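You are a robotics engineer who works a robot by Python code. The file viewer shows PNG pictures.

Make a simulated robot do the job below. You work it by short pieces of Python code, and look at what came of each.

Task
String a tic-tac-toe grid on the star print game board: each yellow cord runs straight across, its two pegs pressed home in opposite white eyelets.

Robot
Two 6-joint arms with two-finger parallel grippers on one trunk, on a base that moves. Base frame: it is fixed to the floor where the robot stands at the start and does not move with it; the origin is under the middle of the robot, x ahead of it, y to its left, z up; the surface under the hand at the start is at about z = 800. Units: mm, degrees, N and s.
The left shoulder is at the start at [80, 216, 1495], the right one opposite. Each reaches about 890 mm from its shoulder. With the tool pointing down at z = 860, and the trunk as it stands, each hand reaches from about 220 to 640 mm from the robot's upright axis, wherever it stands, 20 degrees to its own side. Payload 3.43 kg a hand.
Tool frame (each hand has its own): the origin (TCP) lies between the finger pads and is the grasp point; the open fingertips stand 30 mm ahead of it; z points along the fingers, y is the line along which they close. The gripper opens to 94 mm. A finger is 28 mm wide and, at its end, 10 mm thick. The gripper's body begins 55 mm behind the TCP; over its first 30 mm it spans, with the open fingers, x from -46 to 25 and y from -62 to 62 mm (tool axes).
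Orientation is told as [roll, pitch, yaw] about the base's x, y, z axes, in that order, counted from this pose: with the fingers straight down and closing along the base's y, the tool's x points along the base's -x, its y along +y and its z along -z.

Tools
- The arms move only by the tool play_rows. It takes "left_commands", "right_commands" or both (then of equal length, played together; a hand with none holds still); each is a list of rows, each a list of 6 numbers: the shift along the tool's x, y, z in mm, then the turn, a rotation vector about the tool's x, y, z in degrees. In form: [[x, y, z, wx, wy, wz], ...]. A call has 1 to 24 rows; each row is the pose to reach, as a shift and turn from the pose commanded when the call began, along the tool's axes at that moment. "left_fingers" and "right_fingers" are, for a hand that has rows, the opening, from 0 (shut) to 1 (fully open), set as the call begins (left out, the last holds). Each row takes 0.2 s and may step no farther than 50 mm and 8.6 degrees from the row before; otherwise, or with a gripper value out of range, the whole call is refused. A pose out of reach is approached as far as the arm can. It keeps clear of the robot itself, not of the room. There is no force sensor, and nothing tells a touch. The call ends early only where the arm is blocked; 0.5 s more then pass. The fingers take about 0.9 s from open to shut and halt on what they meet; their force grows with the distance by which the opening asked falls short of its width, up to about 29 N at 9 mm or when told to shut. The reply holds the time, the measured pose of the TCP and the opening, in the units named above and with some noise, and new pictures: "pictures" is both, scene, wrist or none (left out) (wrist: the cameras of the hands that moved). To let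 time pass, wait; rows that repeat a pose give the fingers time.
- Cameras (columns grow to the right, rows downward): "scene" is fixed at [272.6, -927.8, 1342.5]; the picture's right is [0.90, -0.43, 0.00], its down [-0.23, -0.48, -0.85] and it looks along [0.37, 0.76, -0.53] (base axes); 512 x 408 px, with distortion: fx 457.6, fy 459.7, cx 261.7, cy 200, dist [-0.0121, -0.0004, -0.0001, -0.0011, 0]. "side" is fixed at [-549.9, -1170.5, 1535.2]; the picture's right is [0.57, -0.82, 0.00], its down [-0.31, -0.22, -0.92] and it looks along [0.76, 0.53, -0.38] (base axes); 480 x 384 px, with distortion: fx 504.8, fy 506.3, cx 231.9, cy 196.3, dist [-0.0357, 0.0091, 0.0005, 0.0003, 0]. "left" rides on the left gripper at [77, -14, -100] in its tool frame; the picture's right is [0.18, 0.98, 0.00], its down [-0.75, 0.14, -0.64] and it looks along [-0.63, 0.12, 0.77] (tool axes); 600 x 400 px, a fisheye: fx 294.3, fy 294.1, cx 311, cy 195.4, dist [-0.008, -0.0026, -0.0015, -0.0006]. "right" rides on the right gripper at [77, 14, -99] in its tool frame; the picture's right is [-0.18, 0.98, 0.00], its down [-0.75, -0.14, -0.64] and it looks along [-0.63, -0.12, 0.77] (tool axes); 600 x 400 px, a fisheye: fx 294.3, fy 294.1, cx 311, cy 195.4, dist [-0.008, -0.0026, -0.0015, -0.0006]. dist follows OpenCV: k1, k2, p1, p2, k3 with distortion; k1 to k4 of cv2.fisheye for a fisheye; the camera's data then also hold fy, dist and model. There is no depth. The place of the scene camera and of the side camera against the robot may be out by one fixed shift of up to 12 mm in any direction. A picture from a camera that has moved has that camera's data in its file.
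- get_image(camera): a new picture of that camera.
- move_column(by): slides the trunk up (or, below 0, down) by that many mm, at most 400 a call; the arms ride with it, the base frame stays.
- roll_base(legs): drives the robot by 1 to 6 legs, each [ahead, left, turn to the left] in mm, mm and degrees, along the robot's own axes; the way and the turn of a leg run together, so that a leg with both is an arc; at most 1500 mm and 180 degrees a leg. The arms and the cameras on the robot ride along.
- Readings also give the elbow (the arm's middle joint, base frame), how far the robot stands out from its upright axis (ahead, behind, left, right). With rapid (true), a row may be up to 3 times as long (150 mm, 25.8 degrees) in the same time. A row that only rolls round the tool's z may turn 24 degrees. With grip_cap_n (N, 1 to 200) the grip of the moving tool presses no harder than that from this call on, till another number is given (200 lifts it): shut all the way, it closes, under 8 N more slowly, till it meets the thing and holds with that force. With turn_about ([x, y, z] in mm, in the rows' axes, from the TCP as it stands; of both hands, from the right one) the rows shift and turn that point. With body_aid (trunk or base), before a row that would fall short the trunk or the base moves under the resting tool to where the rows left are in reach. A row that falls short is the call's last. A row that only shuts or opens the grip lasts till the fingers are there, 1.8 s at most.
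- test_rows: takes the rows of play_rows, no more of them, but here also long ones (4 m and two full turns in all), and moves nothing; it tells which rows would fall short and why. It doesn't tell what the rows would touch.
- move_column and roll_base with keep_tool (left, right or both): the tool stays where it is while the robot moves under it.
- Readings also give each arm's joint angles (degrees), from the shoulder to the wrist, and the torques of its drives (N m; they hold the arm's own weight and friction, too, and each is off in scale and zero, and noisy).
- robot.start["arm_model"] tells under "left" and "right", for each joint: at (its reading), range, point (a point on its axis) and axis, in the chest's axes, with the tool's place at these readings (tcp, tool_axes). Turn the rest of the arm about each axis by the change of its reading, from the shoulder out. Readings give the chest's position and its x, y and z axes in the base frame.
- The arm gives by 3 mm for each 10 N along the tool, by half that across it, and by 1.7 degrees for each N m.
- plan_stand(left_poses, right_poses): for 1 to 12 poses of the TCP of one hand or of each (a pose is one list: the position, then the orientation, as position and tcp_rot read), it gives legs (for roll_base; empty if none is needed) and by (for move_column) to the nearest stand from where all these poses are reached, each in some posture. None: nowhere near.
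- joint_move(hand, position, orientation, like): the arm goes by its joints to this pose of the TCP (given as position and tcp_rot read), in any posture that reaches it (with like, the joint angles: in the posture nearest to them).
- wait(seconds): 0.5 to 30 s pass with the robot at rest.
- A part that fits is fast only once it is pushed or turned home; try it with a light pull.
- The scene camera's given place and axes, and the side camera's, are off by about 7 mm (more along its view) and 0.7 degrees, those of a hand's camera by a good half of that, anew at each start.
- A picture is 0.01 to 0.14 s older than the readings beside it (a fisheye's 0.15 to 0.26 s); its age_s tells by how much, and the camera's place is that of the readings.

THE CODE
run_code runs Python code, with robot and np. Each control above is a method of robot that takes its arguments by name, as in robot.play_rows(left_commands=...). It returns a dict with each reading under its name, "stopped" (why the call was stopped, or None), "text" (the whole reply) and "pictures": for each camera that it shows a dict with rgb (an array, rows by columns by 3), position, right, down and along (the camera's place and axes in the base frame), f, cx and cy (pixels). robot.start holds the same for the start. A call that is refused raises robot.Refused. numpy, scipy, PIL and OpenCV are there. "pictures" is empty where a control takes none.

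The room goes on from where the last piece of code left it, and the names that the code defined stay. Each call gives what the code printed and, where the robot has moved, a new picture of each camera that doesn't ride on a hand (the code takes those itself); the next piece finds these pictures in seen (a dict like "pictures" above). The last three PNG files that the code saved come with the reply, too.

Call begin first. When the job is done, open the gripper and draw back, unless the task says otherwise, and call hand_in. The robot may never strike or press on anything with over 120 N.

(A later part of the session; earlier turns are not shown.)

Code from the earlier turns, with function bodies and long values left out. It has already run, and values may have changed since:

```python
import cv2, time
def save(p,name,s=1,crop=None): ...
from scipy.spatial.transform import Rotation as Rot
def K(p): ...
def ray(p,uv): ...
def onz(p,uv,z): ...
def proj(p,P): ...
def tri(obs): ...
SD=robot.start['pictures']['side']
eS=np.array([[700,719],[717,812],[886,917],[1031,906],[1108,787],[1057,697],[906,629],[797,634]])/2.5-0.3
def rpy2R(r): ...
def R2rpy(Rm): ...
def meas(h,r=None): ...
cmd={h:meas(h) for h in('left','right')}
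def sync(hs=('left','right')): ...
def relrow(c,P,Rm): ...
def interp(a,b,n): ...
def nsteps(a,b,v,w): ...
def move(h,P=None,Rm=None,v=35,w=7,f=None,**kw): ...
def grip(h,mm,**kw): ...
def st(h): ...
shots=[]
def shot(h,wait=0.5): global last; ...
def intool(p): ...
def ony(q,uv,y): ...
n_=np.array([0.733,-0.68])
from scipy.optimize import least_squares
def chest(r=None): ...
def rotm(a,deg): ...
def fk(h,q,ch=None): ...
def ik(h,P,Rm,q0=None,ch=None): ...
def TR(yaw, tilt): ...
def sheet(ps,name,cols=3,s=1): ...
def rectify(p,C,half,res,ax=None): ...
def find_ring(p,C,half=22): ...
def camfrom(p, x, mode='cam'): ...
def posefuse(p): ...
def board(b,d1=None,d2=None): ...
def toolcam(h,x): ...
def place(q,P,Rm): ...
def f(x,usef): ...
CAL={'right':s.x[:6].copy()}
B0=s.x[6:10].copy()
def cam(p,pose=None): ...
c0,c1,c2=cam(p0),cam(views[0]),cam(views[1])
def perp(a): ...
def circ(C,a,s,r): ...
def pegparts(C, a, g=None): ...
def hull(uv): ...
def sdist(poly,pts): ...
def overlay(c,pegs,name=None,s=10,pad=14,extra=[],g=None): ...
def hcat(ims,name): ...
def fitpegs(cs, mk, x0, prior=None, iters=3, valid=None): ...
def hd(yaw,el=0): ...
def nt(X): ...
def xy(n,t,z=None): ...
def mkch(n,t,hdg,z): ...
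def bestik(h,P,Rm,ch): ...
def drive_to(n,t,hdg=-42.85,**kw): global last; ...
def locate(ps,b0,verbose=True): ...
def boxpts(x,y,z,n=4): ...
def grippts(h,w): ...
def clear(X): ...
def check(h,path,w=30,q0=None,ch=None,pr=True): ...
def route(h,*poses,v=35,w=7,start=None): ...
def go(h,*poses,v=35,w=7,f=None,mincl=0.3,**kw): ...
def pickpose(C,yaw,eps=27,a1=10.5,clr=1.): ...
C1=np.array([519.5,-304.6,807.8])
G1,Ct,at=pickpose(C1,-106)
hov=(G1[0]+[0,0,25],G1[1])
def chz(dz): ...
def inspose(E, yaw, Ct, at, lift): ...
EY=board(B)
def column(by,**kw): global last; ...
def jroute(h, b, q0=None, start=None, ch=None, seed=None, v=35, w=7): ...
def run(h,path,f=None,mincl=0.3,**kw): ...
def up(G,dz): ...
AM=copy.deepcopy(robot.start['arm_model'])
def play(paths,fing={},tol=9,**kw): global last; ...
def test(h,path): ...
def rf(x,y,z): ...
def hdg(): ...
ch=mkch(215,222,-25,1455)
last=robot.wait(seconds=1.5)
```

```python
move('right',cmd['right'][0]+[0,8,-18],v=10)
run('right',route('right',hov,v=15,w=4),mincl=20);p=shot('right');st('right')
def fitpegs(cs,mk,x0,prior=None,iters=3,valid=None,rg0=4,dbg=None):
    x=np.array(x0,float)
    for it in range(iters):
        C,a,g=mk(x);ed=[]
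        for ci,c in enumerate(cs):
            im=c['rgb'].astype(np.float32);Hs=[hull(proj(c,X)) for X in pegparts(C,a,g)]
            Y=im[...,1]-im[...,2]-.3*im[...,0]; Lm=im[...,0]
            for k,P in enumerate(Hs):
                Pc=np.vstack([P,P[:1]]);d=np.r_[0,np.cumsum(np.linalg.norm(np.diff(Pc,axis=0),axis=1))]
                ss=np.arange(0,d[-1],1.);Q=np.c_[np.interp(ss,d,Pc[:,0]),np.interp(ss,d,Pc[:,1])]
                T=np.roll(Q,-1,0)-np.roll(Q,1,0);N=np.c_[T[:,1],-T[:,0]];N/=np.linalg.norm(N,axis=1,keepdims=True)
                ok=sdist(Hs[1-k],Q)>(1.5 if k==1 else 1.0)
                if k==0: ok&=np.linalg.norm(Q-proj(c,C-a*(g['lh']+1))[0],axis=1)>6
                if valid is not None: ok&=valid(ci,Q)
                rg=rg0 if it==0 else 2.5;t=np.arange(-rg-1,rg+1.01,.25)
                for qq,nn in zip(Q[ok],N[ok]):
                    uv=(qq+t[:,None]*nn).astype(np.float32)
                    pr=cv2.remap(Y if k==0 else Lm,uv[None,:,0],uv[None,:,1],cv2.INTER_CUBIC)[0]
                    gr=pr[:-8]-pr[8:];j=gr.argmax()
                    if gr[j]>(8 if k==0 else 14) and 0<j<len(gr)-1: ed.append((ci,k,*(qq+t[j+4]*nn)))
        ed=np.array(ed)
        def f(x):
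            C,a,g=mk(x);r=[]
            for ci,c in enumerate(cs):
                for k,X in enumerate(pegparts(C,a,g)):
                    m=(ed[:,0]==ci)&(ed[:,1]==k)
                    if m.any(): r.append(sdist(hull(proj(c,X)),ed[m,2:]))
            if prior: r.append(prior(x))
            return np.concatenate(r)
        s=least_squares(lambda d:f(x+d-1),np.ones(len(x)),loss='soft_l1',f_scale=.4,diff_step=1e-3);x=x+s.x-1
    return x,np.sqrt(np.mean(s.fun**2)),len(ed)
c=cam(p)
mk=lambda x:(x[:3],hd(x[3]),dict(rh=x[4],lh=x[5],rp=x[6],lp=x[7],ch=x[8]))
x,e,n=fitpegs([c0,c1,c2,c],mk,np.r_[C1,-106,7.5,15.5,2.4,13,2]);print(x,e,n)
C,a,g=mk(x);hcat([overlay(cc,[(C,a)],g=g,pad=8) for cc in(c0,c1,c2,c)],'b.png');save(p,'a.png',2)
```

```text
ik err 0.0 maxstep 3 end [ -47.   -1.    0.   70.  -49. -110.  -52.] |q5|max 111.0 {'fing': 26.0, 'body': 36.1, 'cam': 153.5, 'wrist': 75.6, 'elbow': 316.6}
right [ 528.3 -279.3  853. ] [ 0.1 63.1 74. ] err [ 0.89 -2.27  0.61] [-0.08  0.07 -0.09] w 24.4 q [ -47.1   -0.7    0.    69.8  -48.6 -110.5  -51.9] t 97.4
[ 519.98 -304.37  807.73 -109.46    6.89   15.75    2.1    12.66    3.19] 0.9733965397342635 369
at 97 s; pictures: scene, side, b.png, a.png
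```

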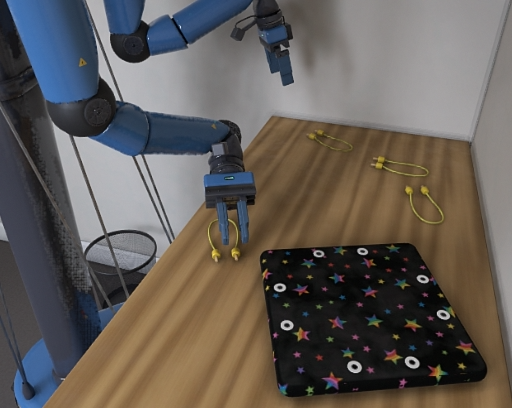

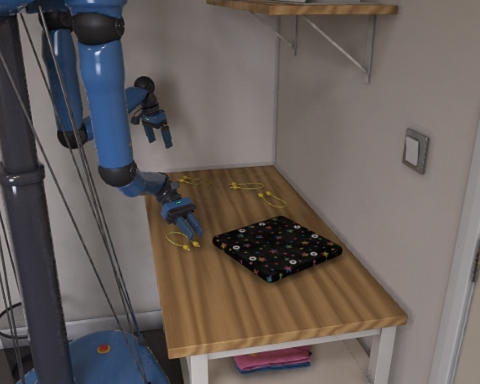

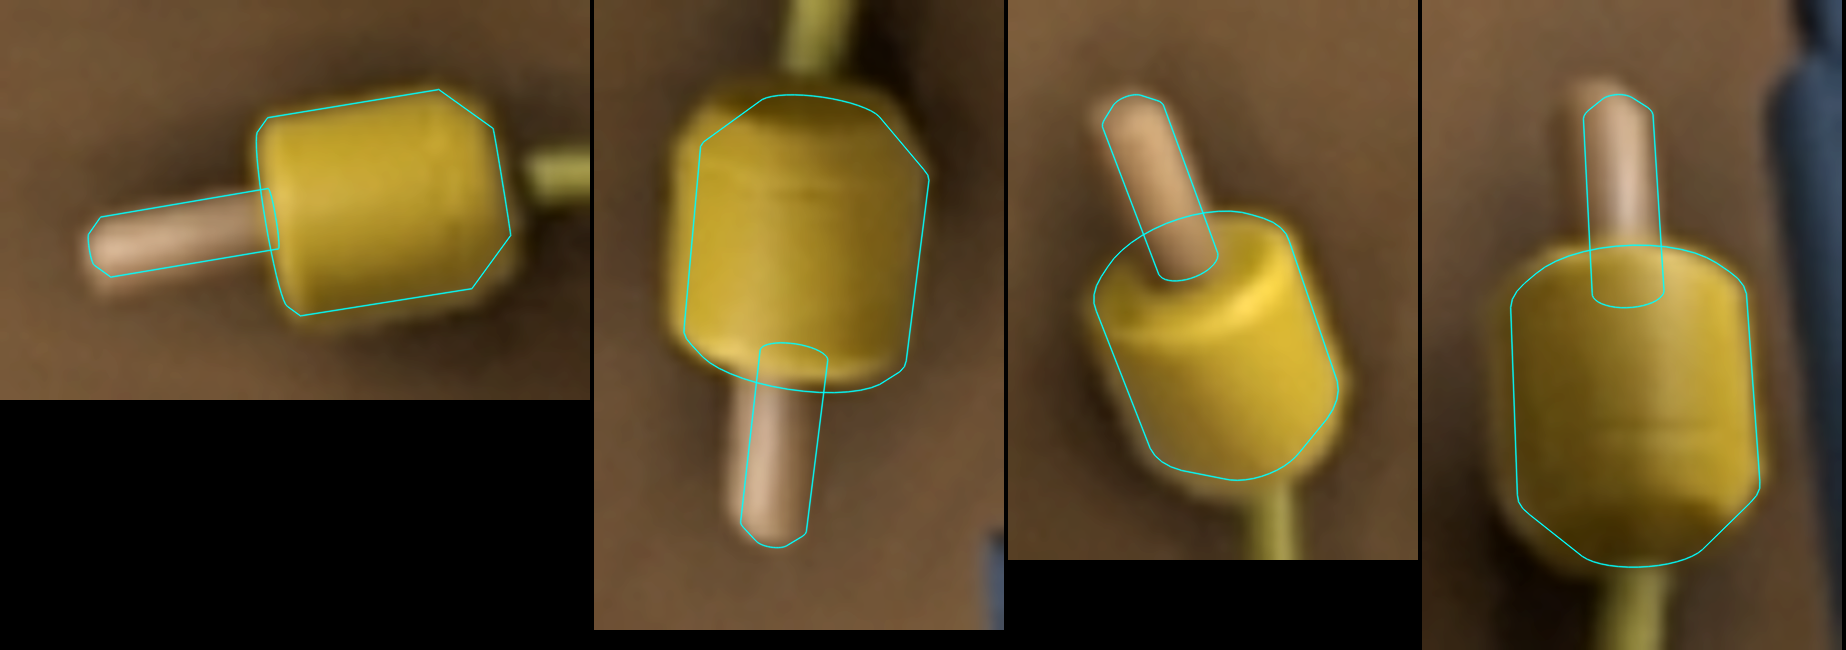

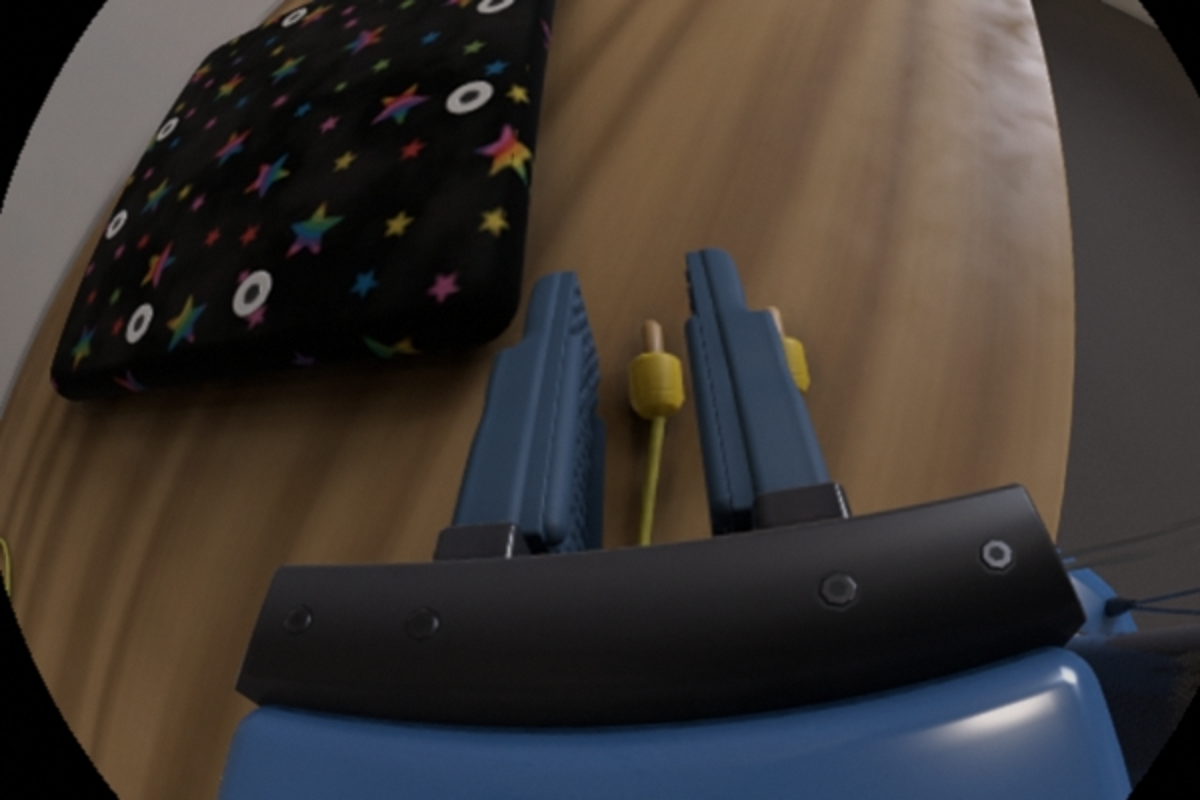

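```python
PG=dict(rh=7.8,lh=16.5,rp=2.45,lp=13.,ch=2.5);ZT=800.
def pickpose(C,yaw,eps=27,a1=11,clr=1.):
    Rm=TR(yaw+180,-(90-eps));e=np.radians(eps);at=np.array([np.sin(e),0,np.cos(e)])
    Ct=np.array([-14+(PG['rh']-clr)/np.cos(e),0,30])+at*(PG['lh']-a1)
    return (np.array(C)-Rm@Ct,Rm),Ct,at
def resync(h,p,g=0.8):
    P,Rm=posefuse(p);c=cmd[h]
    cmd[h]=(c[0]+g*(P-c[0]),Rot.from_rotvec(g*Rot.from_matrix(Rm@c[1].T).as_rotvec()).as_matrix()@c[1])
def perr(p,G):
    P,Rm=posefuse(p);return np.r_[P-G[0],Rot.from_matrix(Rm@G[1].T).as_rotvec(degrees=True)]
resync('right',p)
C1=np.array([519.7,-304.5,807.8]);G1,Ct,at=pickpose(C1,-108)
move('right',*up(G1,5),v=8);p=shot('right');print(perr(p,up(G1,5)));resync('right',p,.6)
i1=overlay(cam(p),[(C1,hd(-108))],pad=30,s=6)
move('right',*G1,v=3);p=shot('right');print(perr(p,G1));st('right');print(last['right_joint torques'])
i2=overlay(cam(p),[(C1,hd(-108))],pad=30,s=6);hcat([i1,i2],'a.png')
```

```text
[ 0.48  0.29  1.2   0.28 -0.03  0.31]
[-0.86 -0.13 -1.15 -0.12  0.3  -0.28]
right [ 527.6 -276.7  825.7] [ 0.5 63.2 72.1] err [-1.17 -0.1  -1.39] [-0.12  0.28 -0.35] w 24.4 q [ -46.5    3.     0.    60.1  -46.3 -107.5  -46.4] t 100.1
[0.17, 7.46, 0.02, 4.79, -0.96, -0.91, 0.07]
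at 100 s; pictures: scene, side, a.png
```

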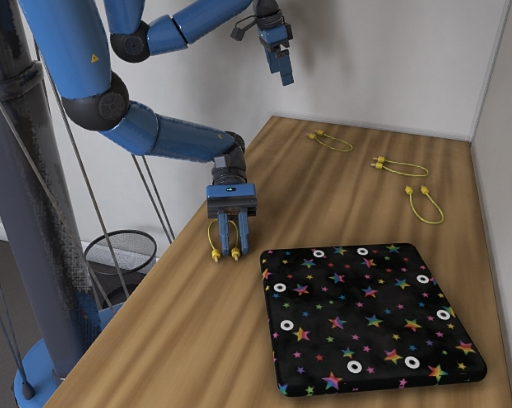

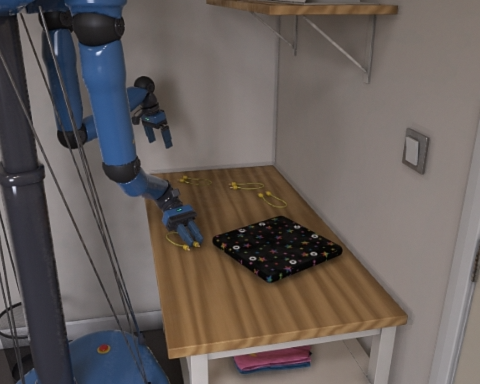

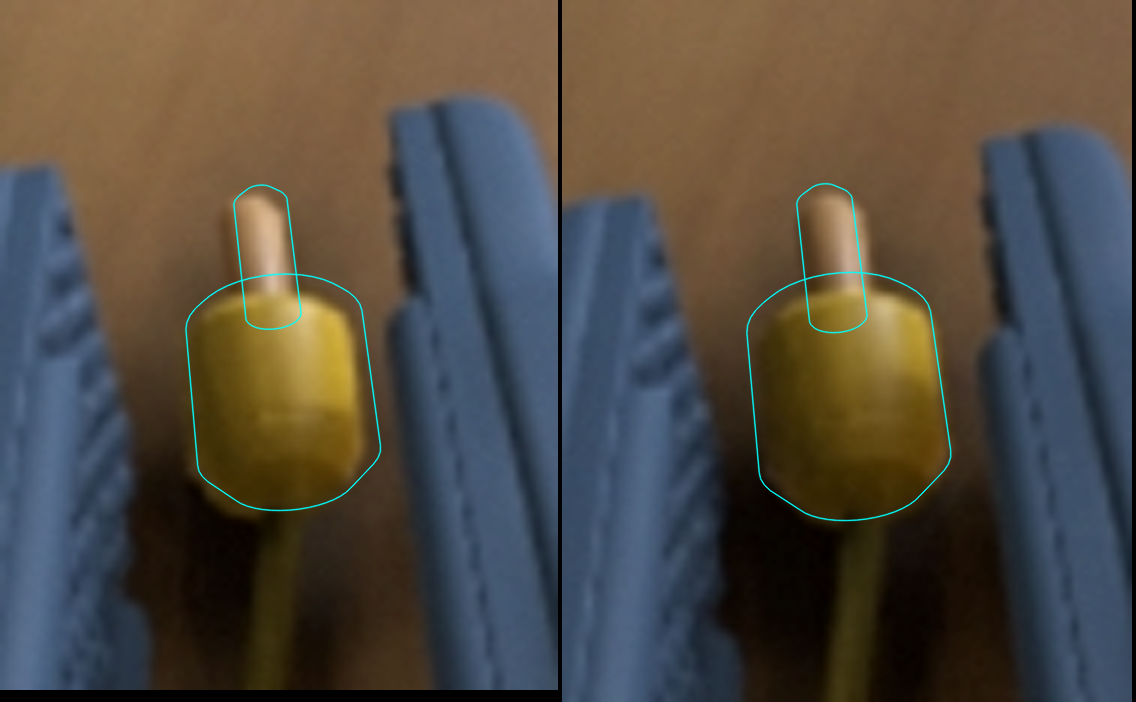

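```python
move('right',cmd['right'][0]+[0,0,.4])
grip('right',0,grip_cap_n=200);p=shot('right');st('right');pg1=p
def tcam(p): q=toolcam(p['cam'],CAL[p['cam']]);q['rgb']=p['rgb'];return q
i1=overlay(tcam(p),[(Ct,at)],pad=30,s=6)
move('right',*up(G1,30),v=8);p=shot('right');st('right');pg2=p
i2=overlay(tcam(p),[(Ct,at)],pad=30,s=6);hcat([i1,i2],'a.png');save(p,'b.png',2)
```

```text
right [ 527.5 -276.7  825.5] [-0.6 63.1 71.2] err [-1.27 -0.1  -1.99] [-0.18 -0.23 -0.27] w 13.5 q [ -46.6    3.     0.    60.   -46.4 -107.4  -45.9] t 101.7
right [ 527.5 -274.9  856.3] [-0.6 63.1 71.2] err [-1.27  1.7  -0.79] [-0.18 -0.23 -0.27] w 13.5 q [ -46.9   -0.1    0.    69.8  -48.  -112.2  -51. ] t 103.6
at 104 s; pictures: scene, side, a.png, b.png
```

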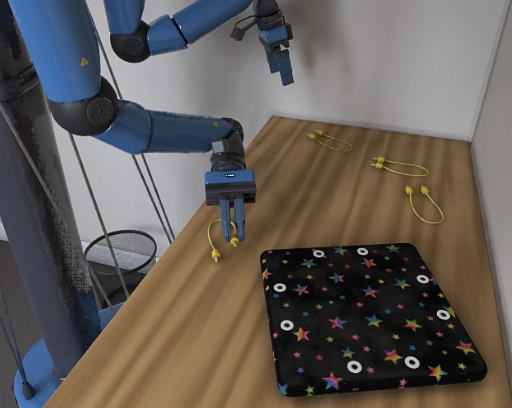

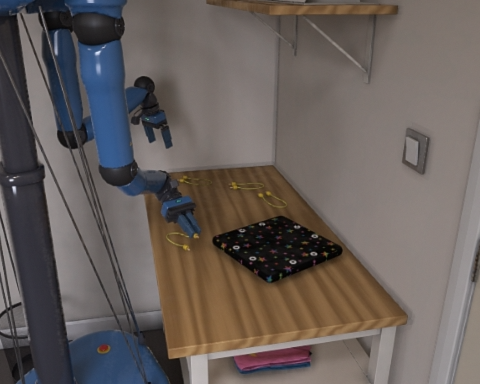

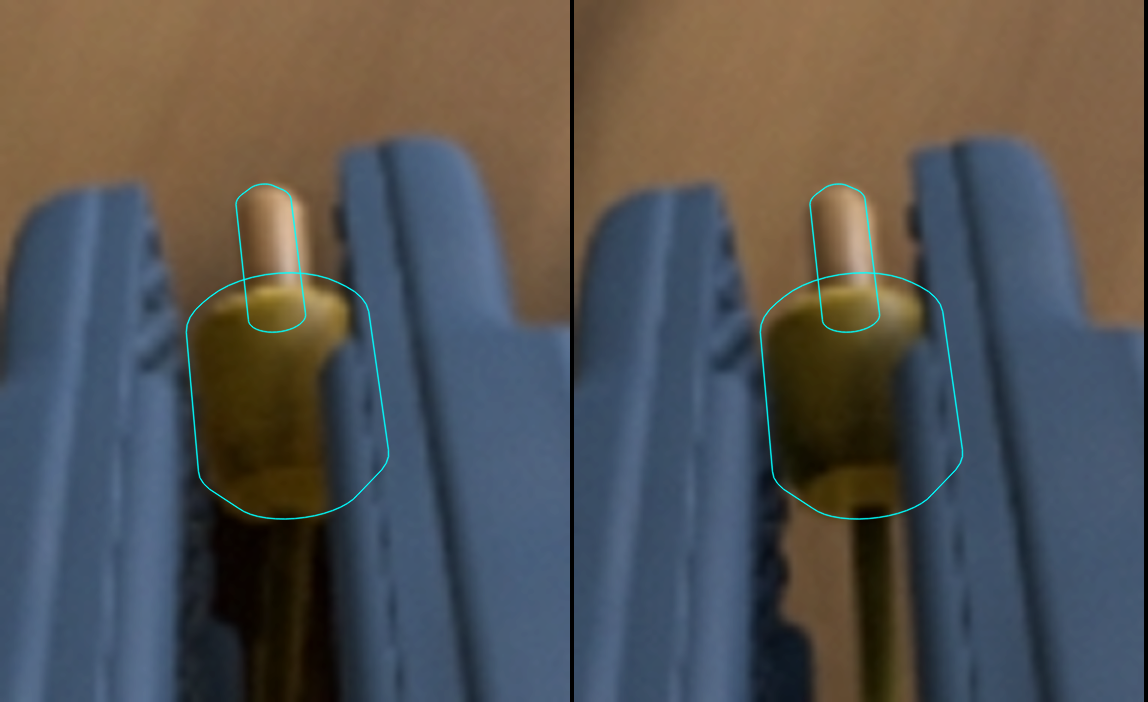

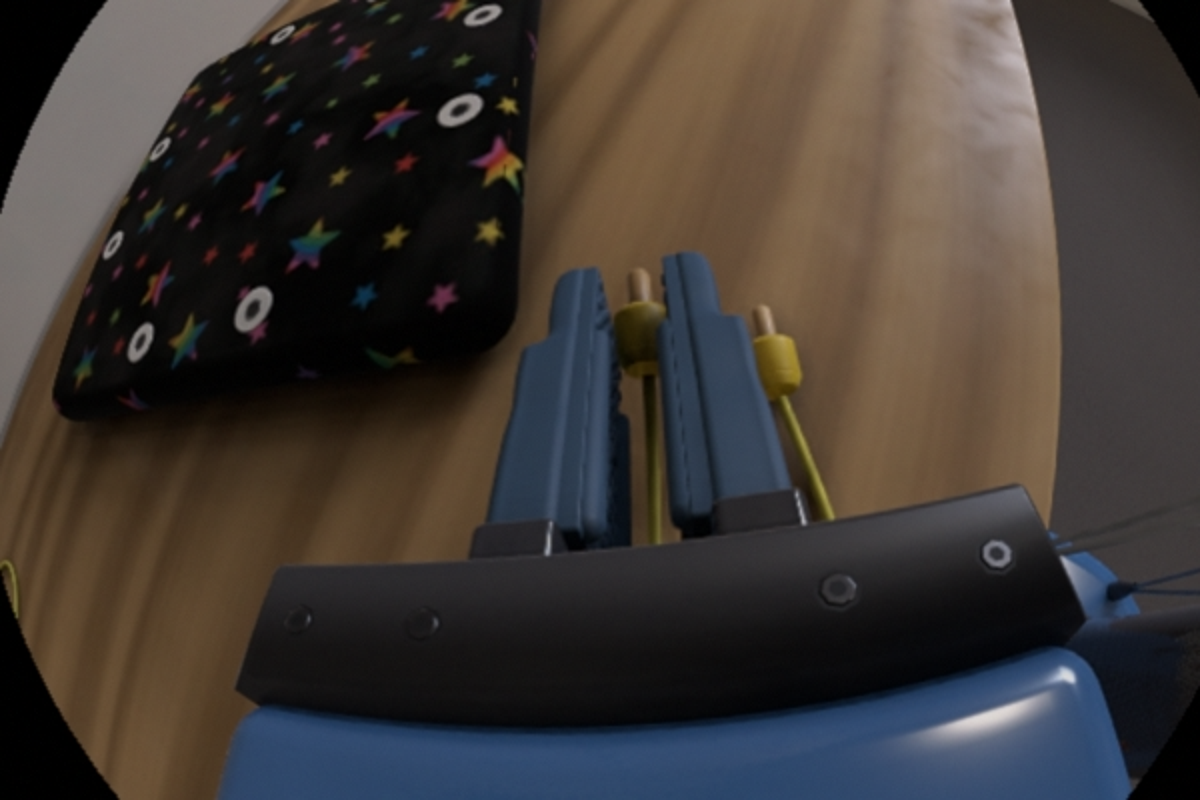

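```python
def onn(p,uv,n):
    v=ray(p,uv);o=np.array(p['position']);N=np.r_[n_,0];return o+v*((n-o@N)/(v@N))[:,None]
print('bracket/shelf on wall',nt(onn(SD,np.array([[917,205],[935,38],[993,35],[738,137]])/2.5,1035)))
print('shelf front',nt(onz(SD,np.array([[675,37],[520,10]])/2.5,1450)))
resync('right',pg2,.6)
def pegpose(P,yaw,tilt,Ct_=None):
    Rm=TR(yaw,tilt);return (np.array(P,float)-Rm@(Ct if Ct_ is None else Ct_),Rm)
a=pegpose([530,-310,860],65,-40);b=pegpose([545,-320,900],45,0);c_=pegpose([560,-335,960],20,27)
path=route('right',a,b,c_,v=20,w=6);run('right',path,mincl=15);p=shot('right',1);st('right')
overlay(tcam(p),[(Ct,at)],'a.png',pad=30,s=6);save(p,'b.png',2)
save(robot.get_image(camera='scene')['pictures']['scene'],'c.png',4,(130,100,370,330))
```

```text
bracket/shelf on wall [[1035.     27.12 1300.67]
 [1035.     22.87 1471.01]
 [1035.    -92.57 1479.37]
 [1035.    621.73 1301.24]]
shelf front [[ 898.77  505.44 1450.  ]
 [ 898.14 1755.12 1450.  ]]
ik err 0.0 maxstep 6 end [ 17. -19.   0. 128.  24. -96. -57.] |q5|max 112.0 {'fing': 33.3, 'body': 52.3, 'cam': 169.0, 'wrist': 97.5, 'elbow': 318.9}
right [ 541.3 -343.   987.7] [  0.2 -26.9  20.3] err [-0.57 -1.4  -1.64] [0.13 0.16 0.39] w 13.5 q [ 17.  -18.7   0.  128.3  23.8 -95.9 -57.2] t 109.1
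at 109 s; pictures: scene, side, a.png, b.png, c.png
```

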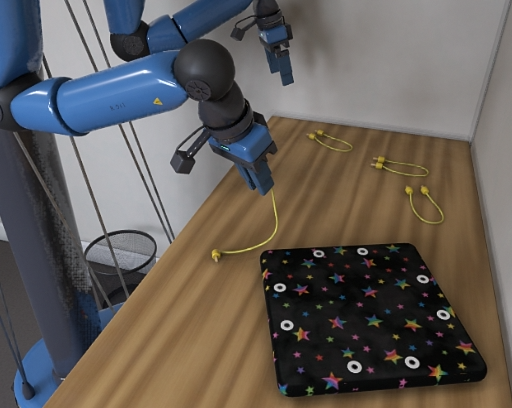

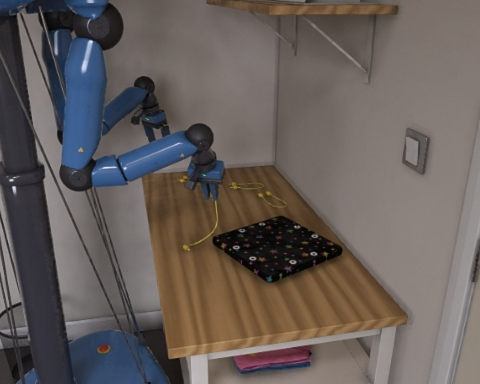

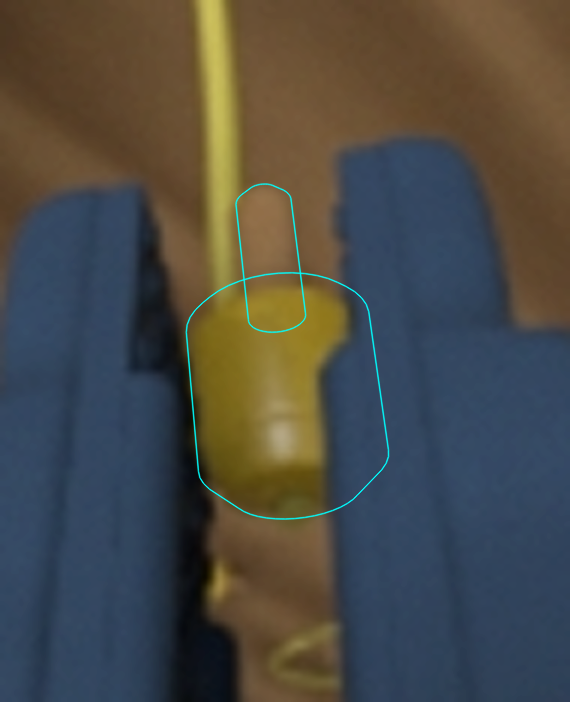

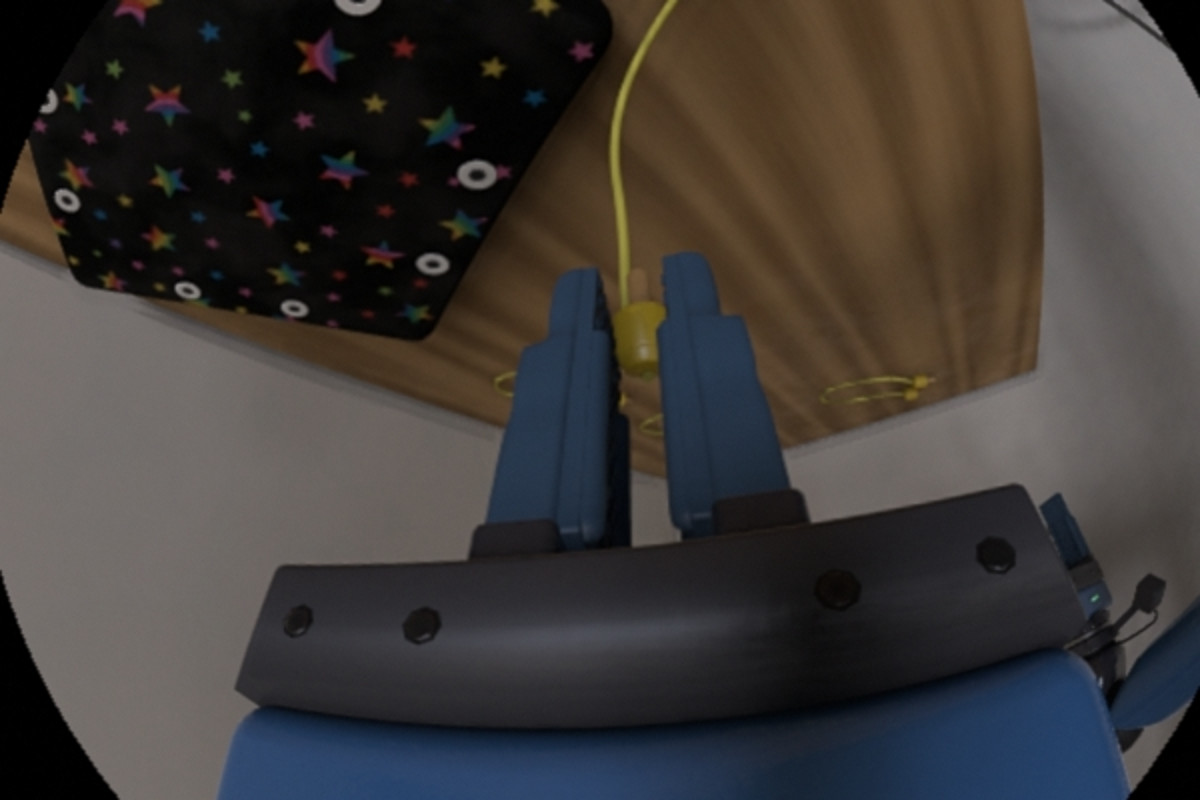

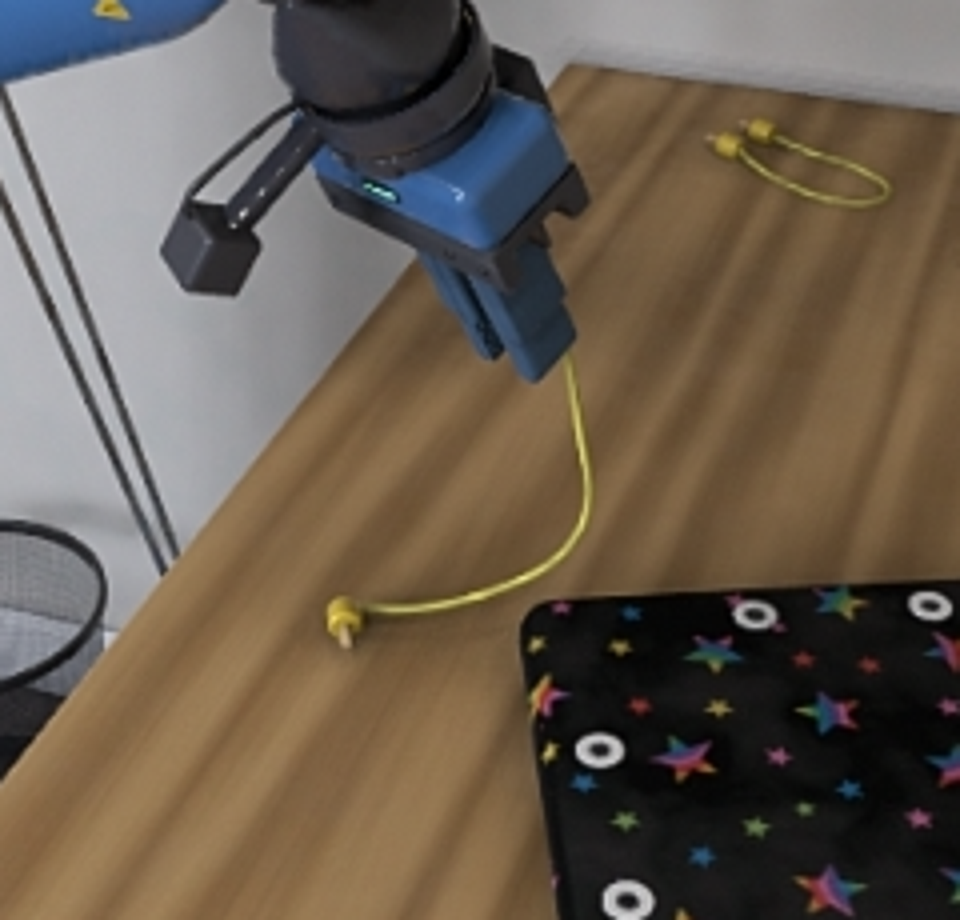

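```python
cpts=np.array([[657,177],[700,153],[750,132],[800,117],[850,110],[900,111],[935,120],[960,142],[970,175],[965,205],[940,235],[895,254],[830,266],[760,270],[678,275]])/2-.5
X=np.array([onz(c0,u,z)[0] for u,z in zip(cpts,[808,805,803]+[802]*9+[803,805,808])]);print('cord',np.linalg.norm(np.diff(X,axis=0),axis=1).sum())
ZB=827.5
for dz in(0,-50):
  for Q in([570,-520],[610,-520],[600,-470],[640,-470]):
    o=[]
    for g in(-90,-110,-130,-150):
        G,_,_=pickpose(np.r_[Q,ZB+8],g);q,e=ik('right',*G,[-20,20,0,55,-55,-90,-60],chz(dz));q2,e2=ik('right',*up(G,25),q,chz(dz));o.append('%d: e%.0f/%.0f q3 %.0f q5 %.0f'%(g,e,e2,q[3],q[5]))
    print(dz,Q,o)
for P,yaw in[([560,-335,1110],20),([610,-500,1120],10),([640,-460,1070],10),([700,-540,950],0)]:
    print(P,ik('right',*pegpose(P,yaw,27)))
```

```text
cord 253.4597342063435
0 [570, -520] ['-90: e0/0 q3 73 q5 -66', '-110: e0/0 q3 58 q5 -83', '-130: e0/0 q3 31 q5 -92', '-150: e26/13 q3 18 q5 -96']
0 [610, -520] ['-90: e0/0 q3 66 q5 -67', '-110: e0/0 q3 47 q5 -83', '-130: e13/0 q3 18 q5 -88', '-150: e45/33 q3 18 q5 -94']
0 [600, -470] ['-90: e0/0 q3 70 q5 -75', '-110: e0/0 q3 53 q5 -89', '-130: e2/0 q3 18 q5 -93', '-150: e32/19 q3 18 q5 -99']
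0 [640, -470] ['-90: e0/0 q3 62 q5 -75', '-110: e0/0 q3 38 q5 -87', '-130: e21/9 q3 18 q5 -91', '-150: e52/40 q3 18 q5 -97']
-50 [570, -520] ['-90: e0/0 q3 86 q5 -70', '-110: e0/0 q3 73 q5 -88', '-130: e0/0 q3 55 q5 -101', '-150: e1/0 q3 18 q5 -102']
-50 [610, -520] ['-90: e0/0 q3 80 q5 -72', '-110: e0/0 q3 64 q5 -89', '-130: e0/0 q3 39 q5 -99', '-150: e21/10 q3 18 q5 -101']
-50 [600, -470] ['-90: e0/0 q3 83 q5 -79', '-110: e0/0 q3 69 q5 -95', '-130: e0/0 q3 49 q5 -105', '-150: e7/0 q3 18 q5 -105']
-50 [640, -470] ['-90: e0/0 q3 76 q5 -79', '-110: e0/0 q3 59 q5 -94', '-130: e0/0 q3 27 q5 -100', '-150: e28/17 q3 18 q5 -104']
[560, -335, 1110] (array([  17.71,  -10.41,    0.  ,  144.  ,   29.39, -112.  ,  -45.91]), np.float64(38.2383988116225))
[610, -500, 1120] (array([  29.45,   10.24,    0.  ,  124.94,   28.92, -112.  ,  -46.94]), np.float64(33.69879988321542))
[640, -460, 1070] (array([  21.48,    8.53,    0.  ,  121.68,   24.37, -112.  ,  -43.82]), np.float64(3.0029056696582694))
[700, -540, 950] (array([ 21.33,  14.48,   0.  ,  90.77,  19.33, -86.21, -44.69]), np.float64(0.006827055111850663))
at 109 s; pictures: none, as the robot has not moved
```

```python
column(45)
a=pegpose([570,-350,1050],15,35);b=pegpose([590,-380,1108],5,42);c_=pegpose([590,-535,1108],-5,42)
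path=route('right',a,b,v=12,w=5);check('right',path+route('right',c_,start=b),14)
print(test('right',path+route('right',c_,start=b)))
run('right',path);run('right',route('right',c_,v=15));last=robot.wait(seconds=4);p=shot('right');st('right');save(p,'b.png',2)
```

```text
chest [305.3, 10.5, 1499.0]
ik err 0.0 maxstep 4 end [ 39.   2.   0. 122.  36. -98. -47.] |q5|max 98.0 {'fing': 184.7, 'body': 218.5, 'cam': 271.9, 'wrist': 287.7, 'elbow': 340.1}
every row is in reach
ik err 0.0 maxstep 2 end [ 26. -15.   0. 139.  34. -96. -44.] |q5|max 97.0 {'fing': 184.7, 'body': 253.8, 'cam': 271.9, 'wrist': 310.1, 'elbow': 403.1}
ik err 0.0 maxstep 2 end [ 39.   2.   0. 122.  36. -98. -47.] |q5|max 98.0 {'fing': 219.3, 'body': 218.5, 'cam': 308.4, 'wrist': 287.7, 'elbow': 340.0}
right [ 561.8 -534.1 1130.4] [ -0.1 -42.   -5.2] err [-2.07 -1.39 -0.95] [-0.07  0.01 -0.27] w 13.5 q [ 39.7   1.7   0.  121.8  35.5 -97.3 -46.7] t 122.8
at 123 s; pictures: scene, side, b.png
```

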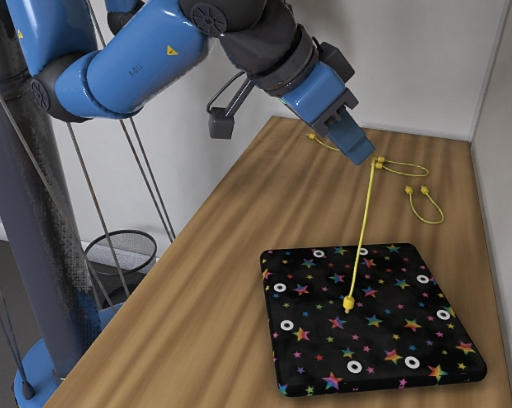

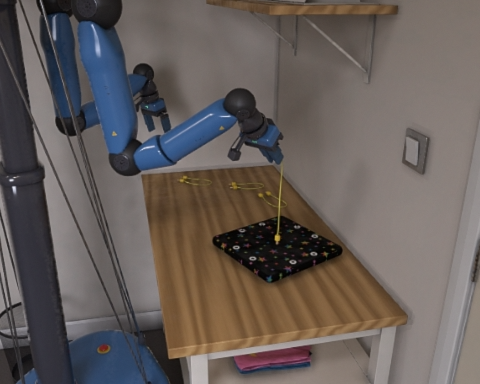

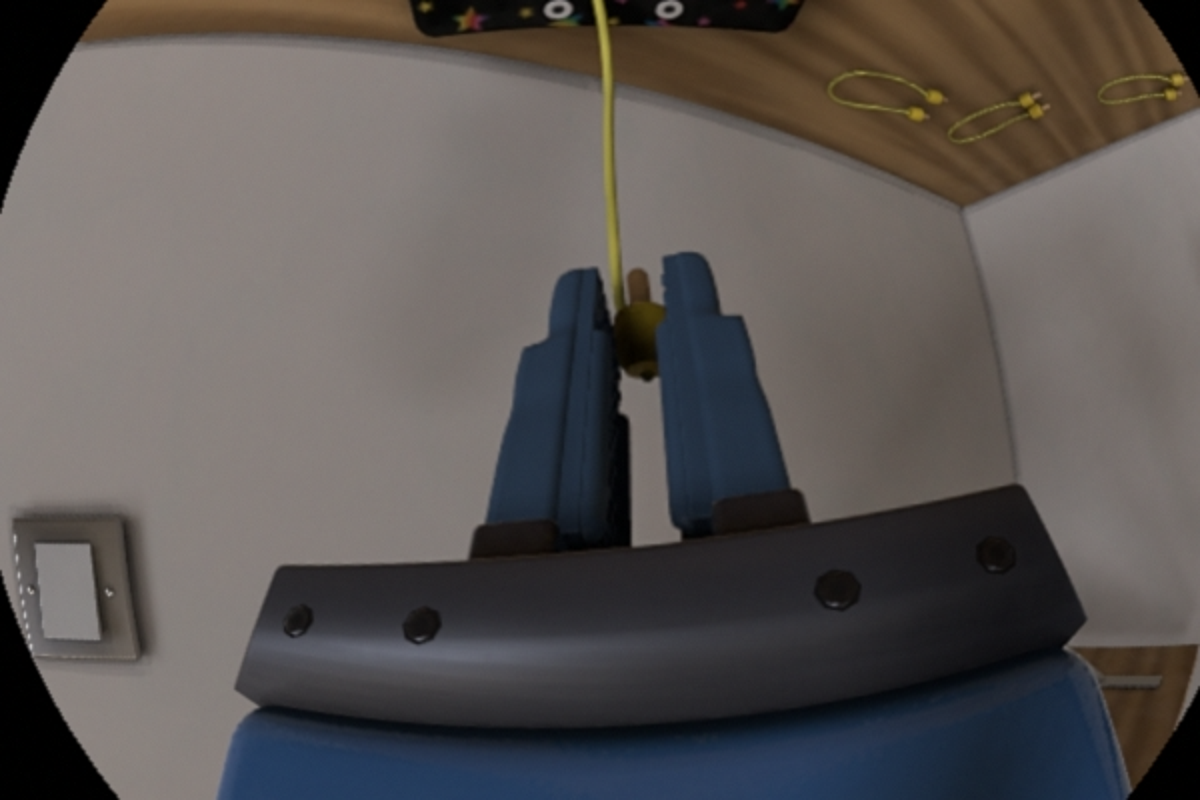

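```python
S=robot.start['pictures']['scene']
def fs(x): return np.r_[(proj(camfrom(S,x),board(B0))-eS).ravel()/.4,(proj(camfrom(S,x),[[487.3,-285.8,808],[522.3,-296.7,808]])-(np.array([[540,635],[589,631]])/2.5-.3)).ravel()/.5,x/[10,10,12,.7,.7,.7]]
s=least_squares(fs,np.zeros(6));SC=s.x;print(SC,np.abs(s.fun).max())
def scene():
    p=robot.get_image(camera='scene')['pictures']['scene'];return camfrom(p,SC)
sc=scene();print(onz(sc,[[347,312]],835),proj(sc,[[590,-535,828]]))
d=hd(75)
P0=np.array([590,-535,1108.])
path=route('right',pegpose(P0+d*25+[0,0,-8],-5,42),pegpose(P0+d*60+[0,0,-45],-5,38),pegpose(P0+d*95+[20,0,-100],-8,32),v=6,w=3)
run('right',path);last=robot.wait(seconds=1)
save(scene(),'a.png',3,(240,100,500,400))
```

```text
[-5.6  -3.79 11.39  0.02  0.34 -0.58] 1.044546084557254
[[ 606.29 -529.77  835.  ]] [[339.36 321.17]]
ik err 0.0 maxstep 1 end [ 18.  -7.   0. 117.  18. -83. -33.] |q5|max 97.0 {'fing': 174.9, 'body': 220.8, 'cam': 233.4, 'wrist': 290.0, 'elbow': 341.5}
at 130 s; pictures: scene, side, a.png
```

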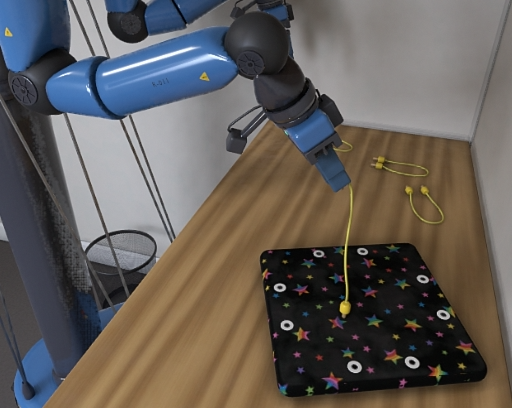

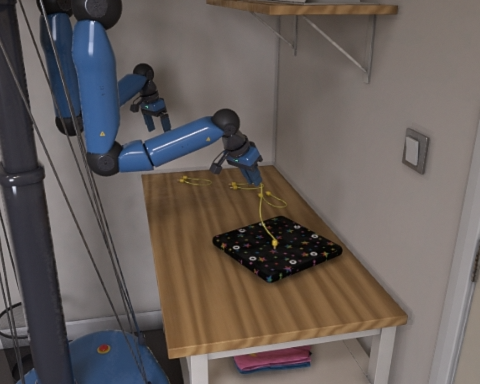

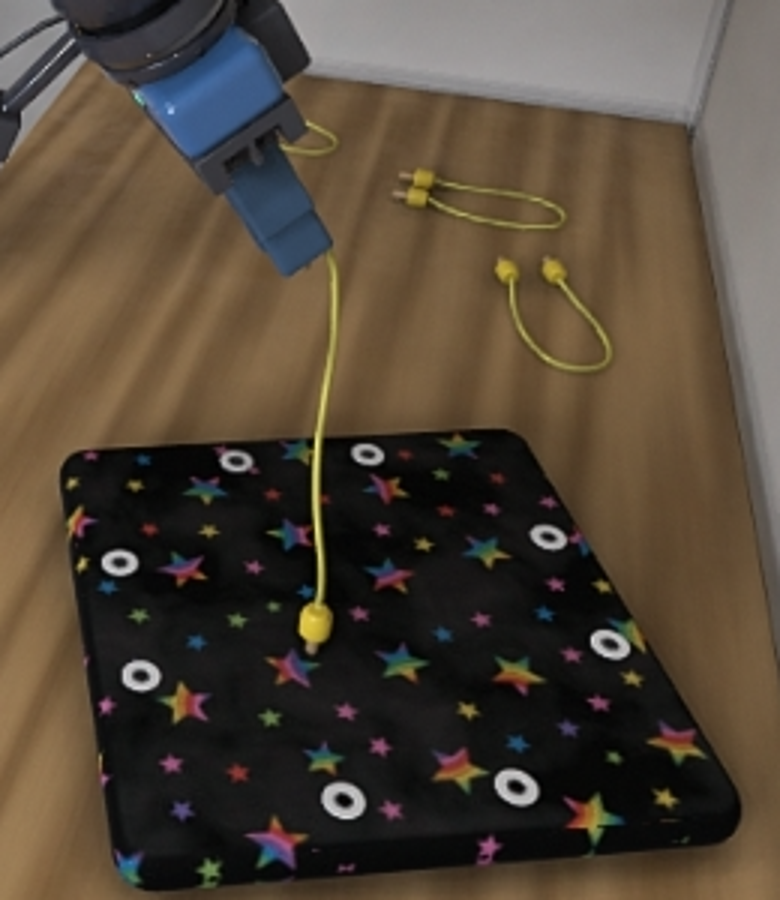

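```python
column(-60)
a=pegpose([715,-480,920],10,27);b=pegpose(EY[4]+[0,20,70],15,27);c_=pegpose(EY[4]+[0,0,30],15,27)
run('right',route('right',a,b,c_,v=12,w=4),mincl=15);p=shot('right',1);st('right');resync('right',p)
c=cam(p);print(find_ring(c,EY[4]),EY[4]);save(p,'b.png',2)
overlay(tcam(p),[(Ct,at)],'a.png',pad=50,s=6)
```

```text
chest [305.6, 9.2, 1441.0]
ik err 0.0 maxstep 4 end [ 24.  32.   0.  50.  26. -71. -70.] |q5|max 86.0 {'fing': 27.3, 'body': 33.5, 'cam': 93.9, 'wrist': 87.2, 'elbow': 224.1}
right [ 723.7 -596.   888.7] [  0.3 -26.8  15. ] err [1.41 1.14 0.53] [0.21 0.26 0.14] w 13.5 q [ 23.7  32.    0.   49.8  25.5 -71.5 -70.1] t 139.2
(array([316.92, 107.6 ]), array([ 739.7 , -590.54,  828.83]), np.float64(9.626654473895075), np.float64(0.13506643952787392)) [ 740.93 -592.15  828.83]
at 139 s; pictures: scene, side, b.png, a.png
```

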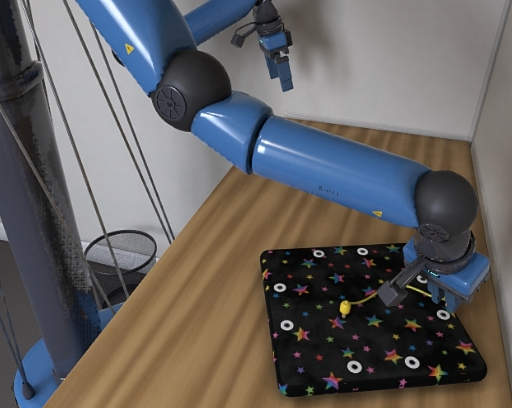

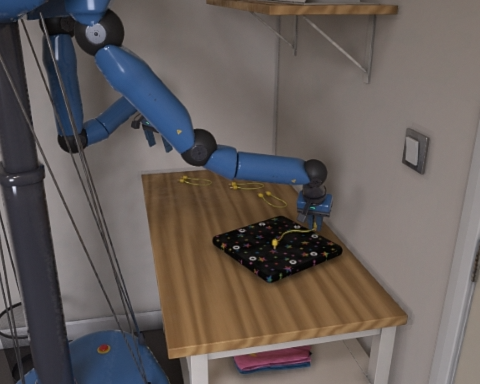

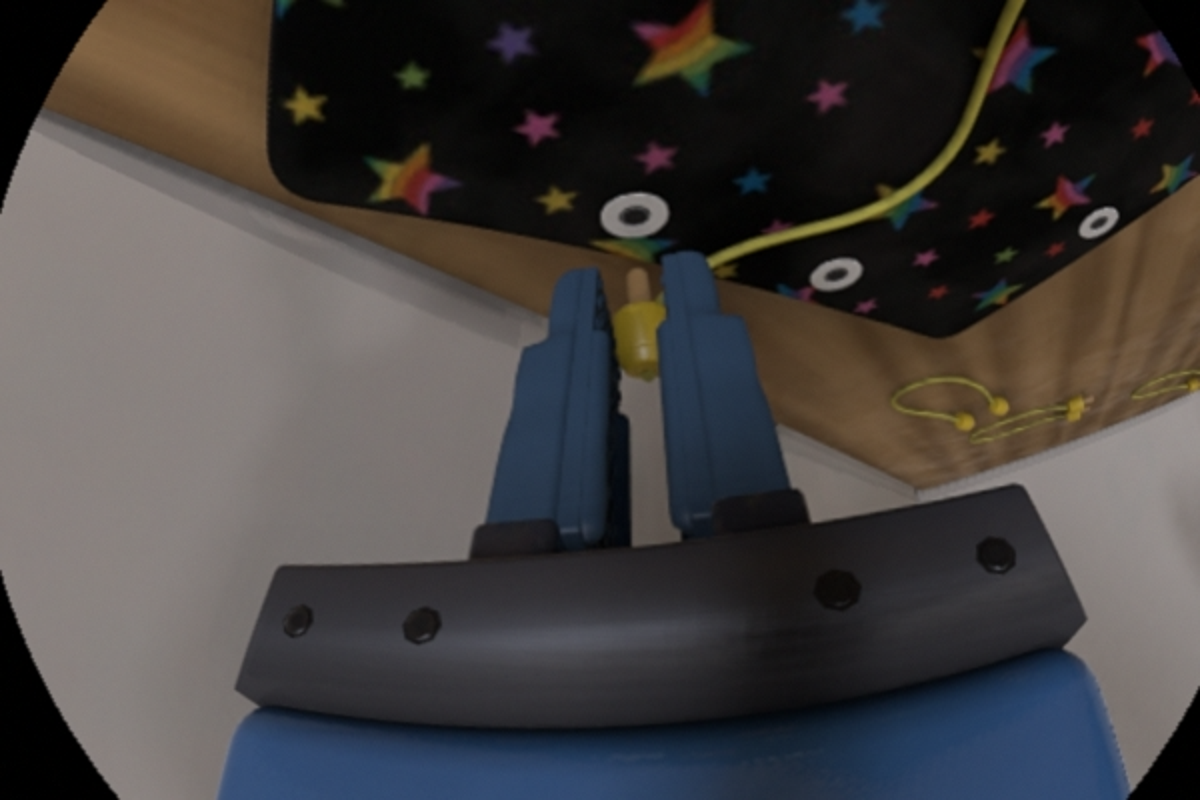

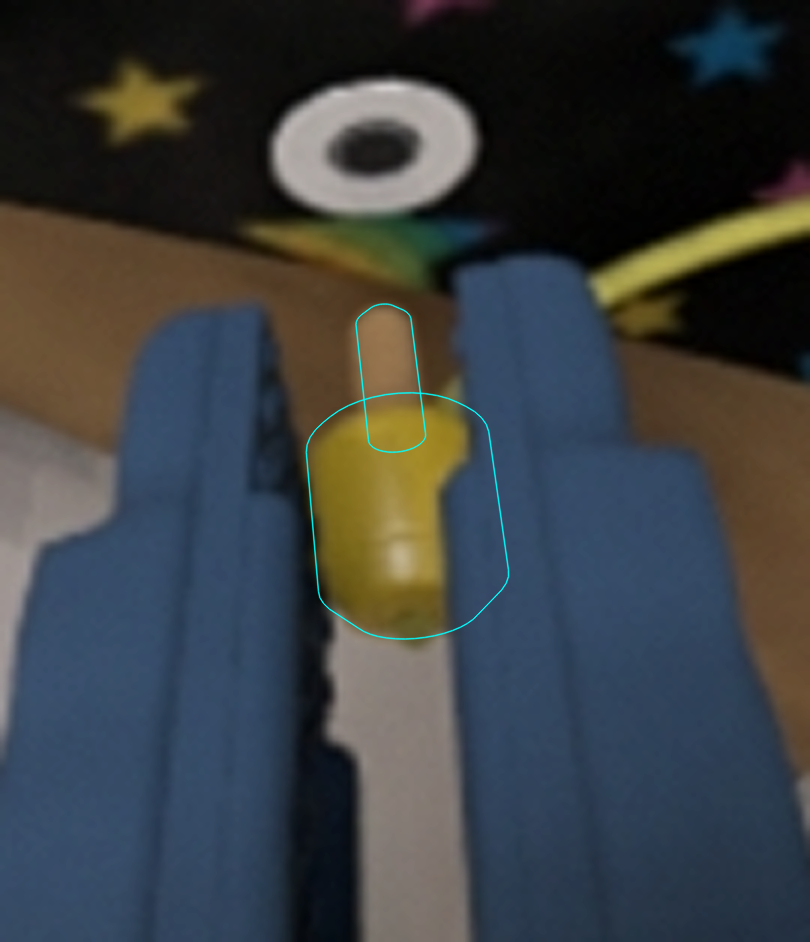

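```python
ZE=828.6
def tip_px(p,guess,show=False):
    # pin tip (silhouette apex) and pin centre line from brightness/colour, near the guess
    q=tcam(p);return proj(q,guess)[0]
def inhand(ps,Ct0,at0,sig=(0.6,1.5)):
    # fit in-hand pose: shift along axis, along up, lateral, and angle; priors on up-shift and angle
    u0=np.array([at0[2],0,-at0[0]])
    def mk(x):
        a=rotm([0,1,0],x[3])@at0
        return (Ct0+at0*x[0]+u0*x[1]+[0,x[2],0],a,PG)
    qs=[tcam(p) for p in ps]
    def valid(ci,Q):
        im=qs[ci]['rgb'].astype(int);bl=((im[...,2]-im[...,0])>10).astype(np.uint8);bl=cv2.dilate(bl,np.ones((7,7),np.uint8))
        I=np.round(Q).astype(int);return bl[I[:,1],I[:,0]]==0
    x,e,n=fitpegs(qs,mk,np.zeros(4),prior=lambda x:np.array([x[1]/sig[0],x[3]/sig[1],x[2]/.7])*.8,valid=valid)
    return mk(x)[:2],x,e,n
Pg=np.mean([posefuse(q)[0] for q in (shots[pg1['id']-1],pg1)],0);Rg=posefuse(pg1)[1]
print('grasp pose vs plan',Pg-G1[0])
u0=np.array([at[2],0,-at[0]]);dz=808-(Pg+Rg@Ct)[2];print('axis higher by',dz)
PG=dict(rh=8.,lh=16.,rp=2.5,lp=14.,ch=2.5)
(Ch,ah),x,e,n=inhand([pg2,shots[-2],p],Ct+u0*dz-at*1.5,at);print(Ch,ah,x,e,n)
hcat([overlay(tcam(q),[(Ch,ah)],pad=12,s=10) for q in(pg2,shots[-2],p)],'a.png')
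def align(k,Ch,ah,p):
    c=cam(p);o=find_ring(c,np.r_[EY[k][:2],ZE]);P,Rm=posefuse(p);T=P+Rm@(Ch+ah*PG['lp'])
    print('ring',None if o is None else (o[1],round(o[2],2),round(o[3],2)),'tip',T,'axis',Rm@ah)
    return None if o is None else o[1]-T
d=align(4,Ch,ah,p);print(d)
move('right',cmd['right'][0]+d+[0,0,3],v=5);p=shot('right');d=align(4,Ch,ah,p);print(d)
overlay(tcam(p),[(Ch,ah)],'b.png',pad=35,s=8)
```

```text
grasp pose vs plan [-0.91 -0.19 -1.16]
axis higher by 1.2660143810298905
[-7.58 -0.19 39.02] [0.48 0.   0.87] [ 3.49 -6.44 -0.19  2.01] 1.1192505314790167 146
ring (array([ 739.97, -590.48,  828.6 ]), np.float64(9.65), np.float64(0.13)) tip [ 746.72 -590.19  843.01] axis [-0.04 -0.01 -1.  ]
[ -6.75  -0.28 -14.41]
ring None tip [ 739.66 -591.39  831.29] axis [-0.04 -0.01 -1.  ]
None
at 141 s; pictures: scene, side, a.png, b.png
```

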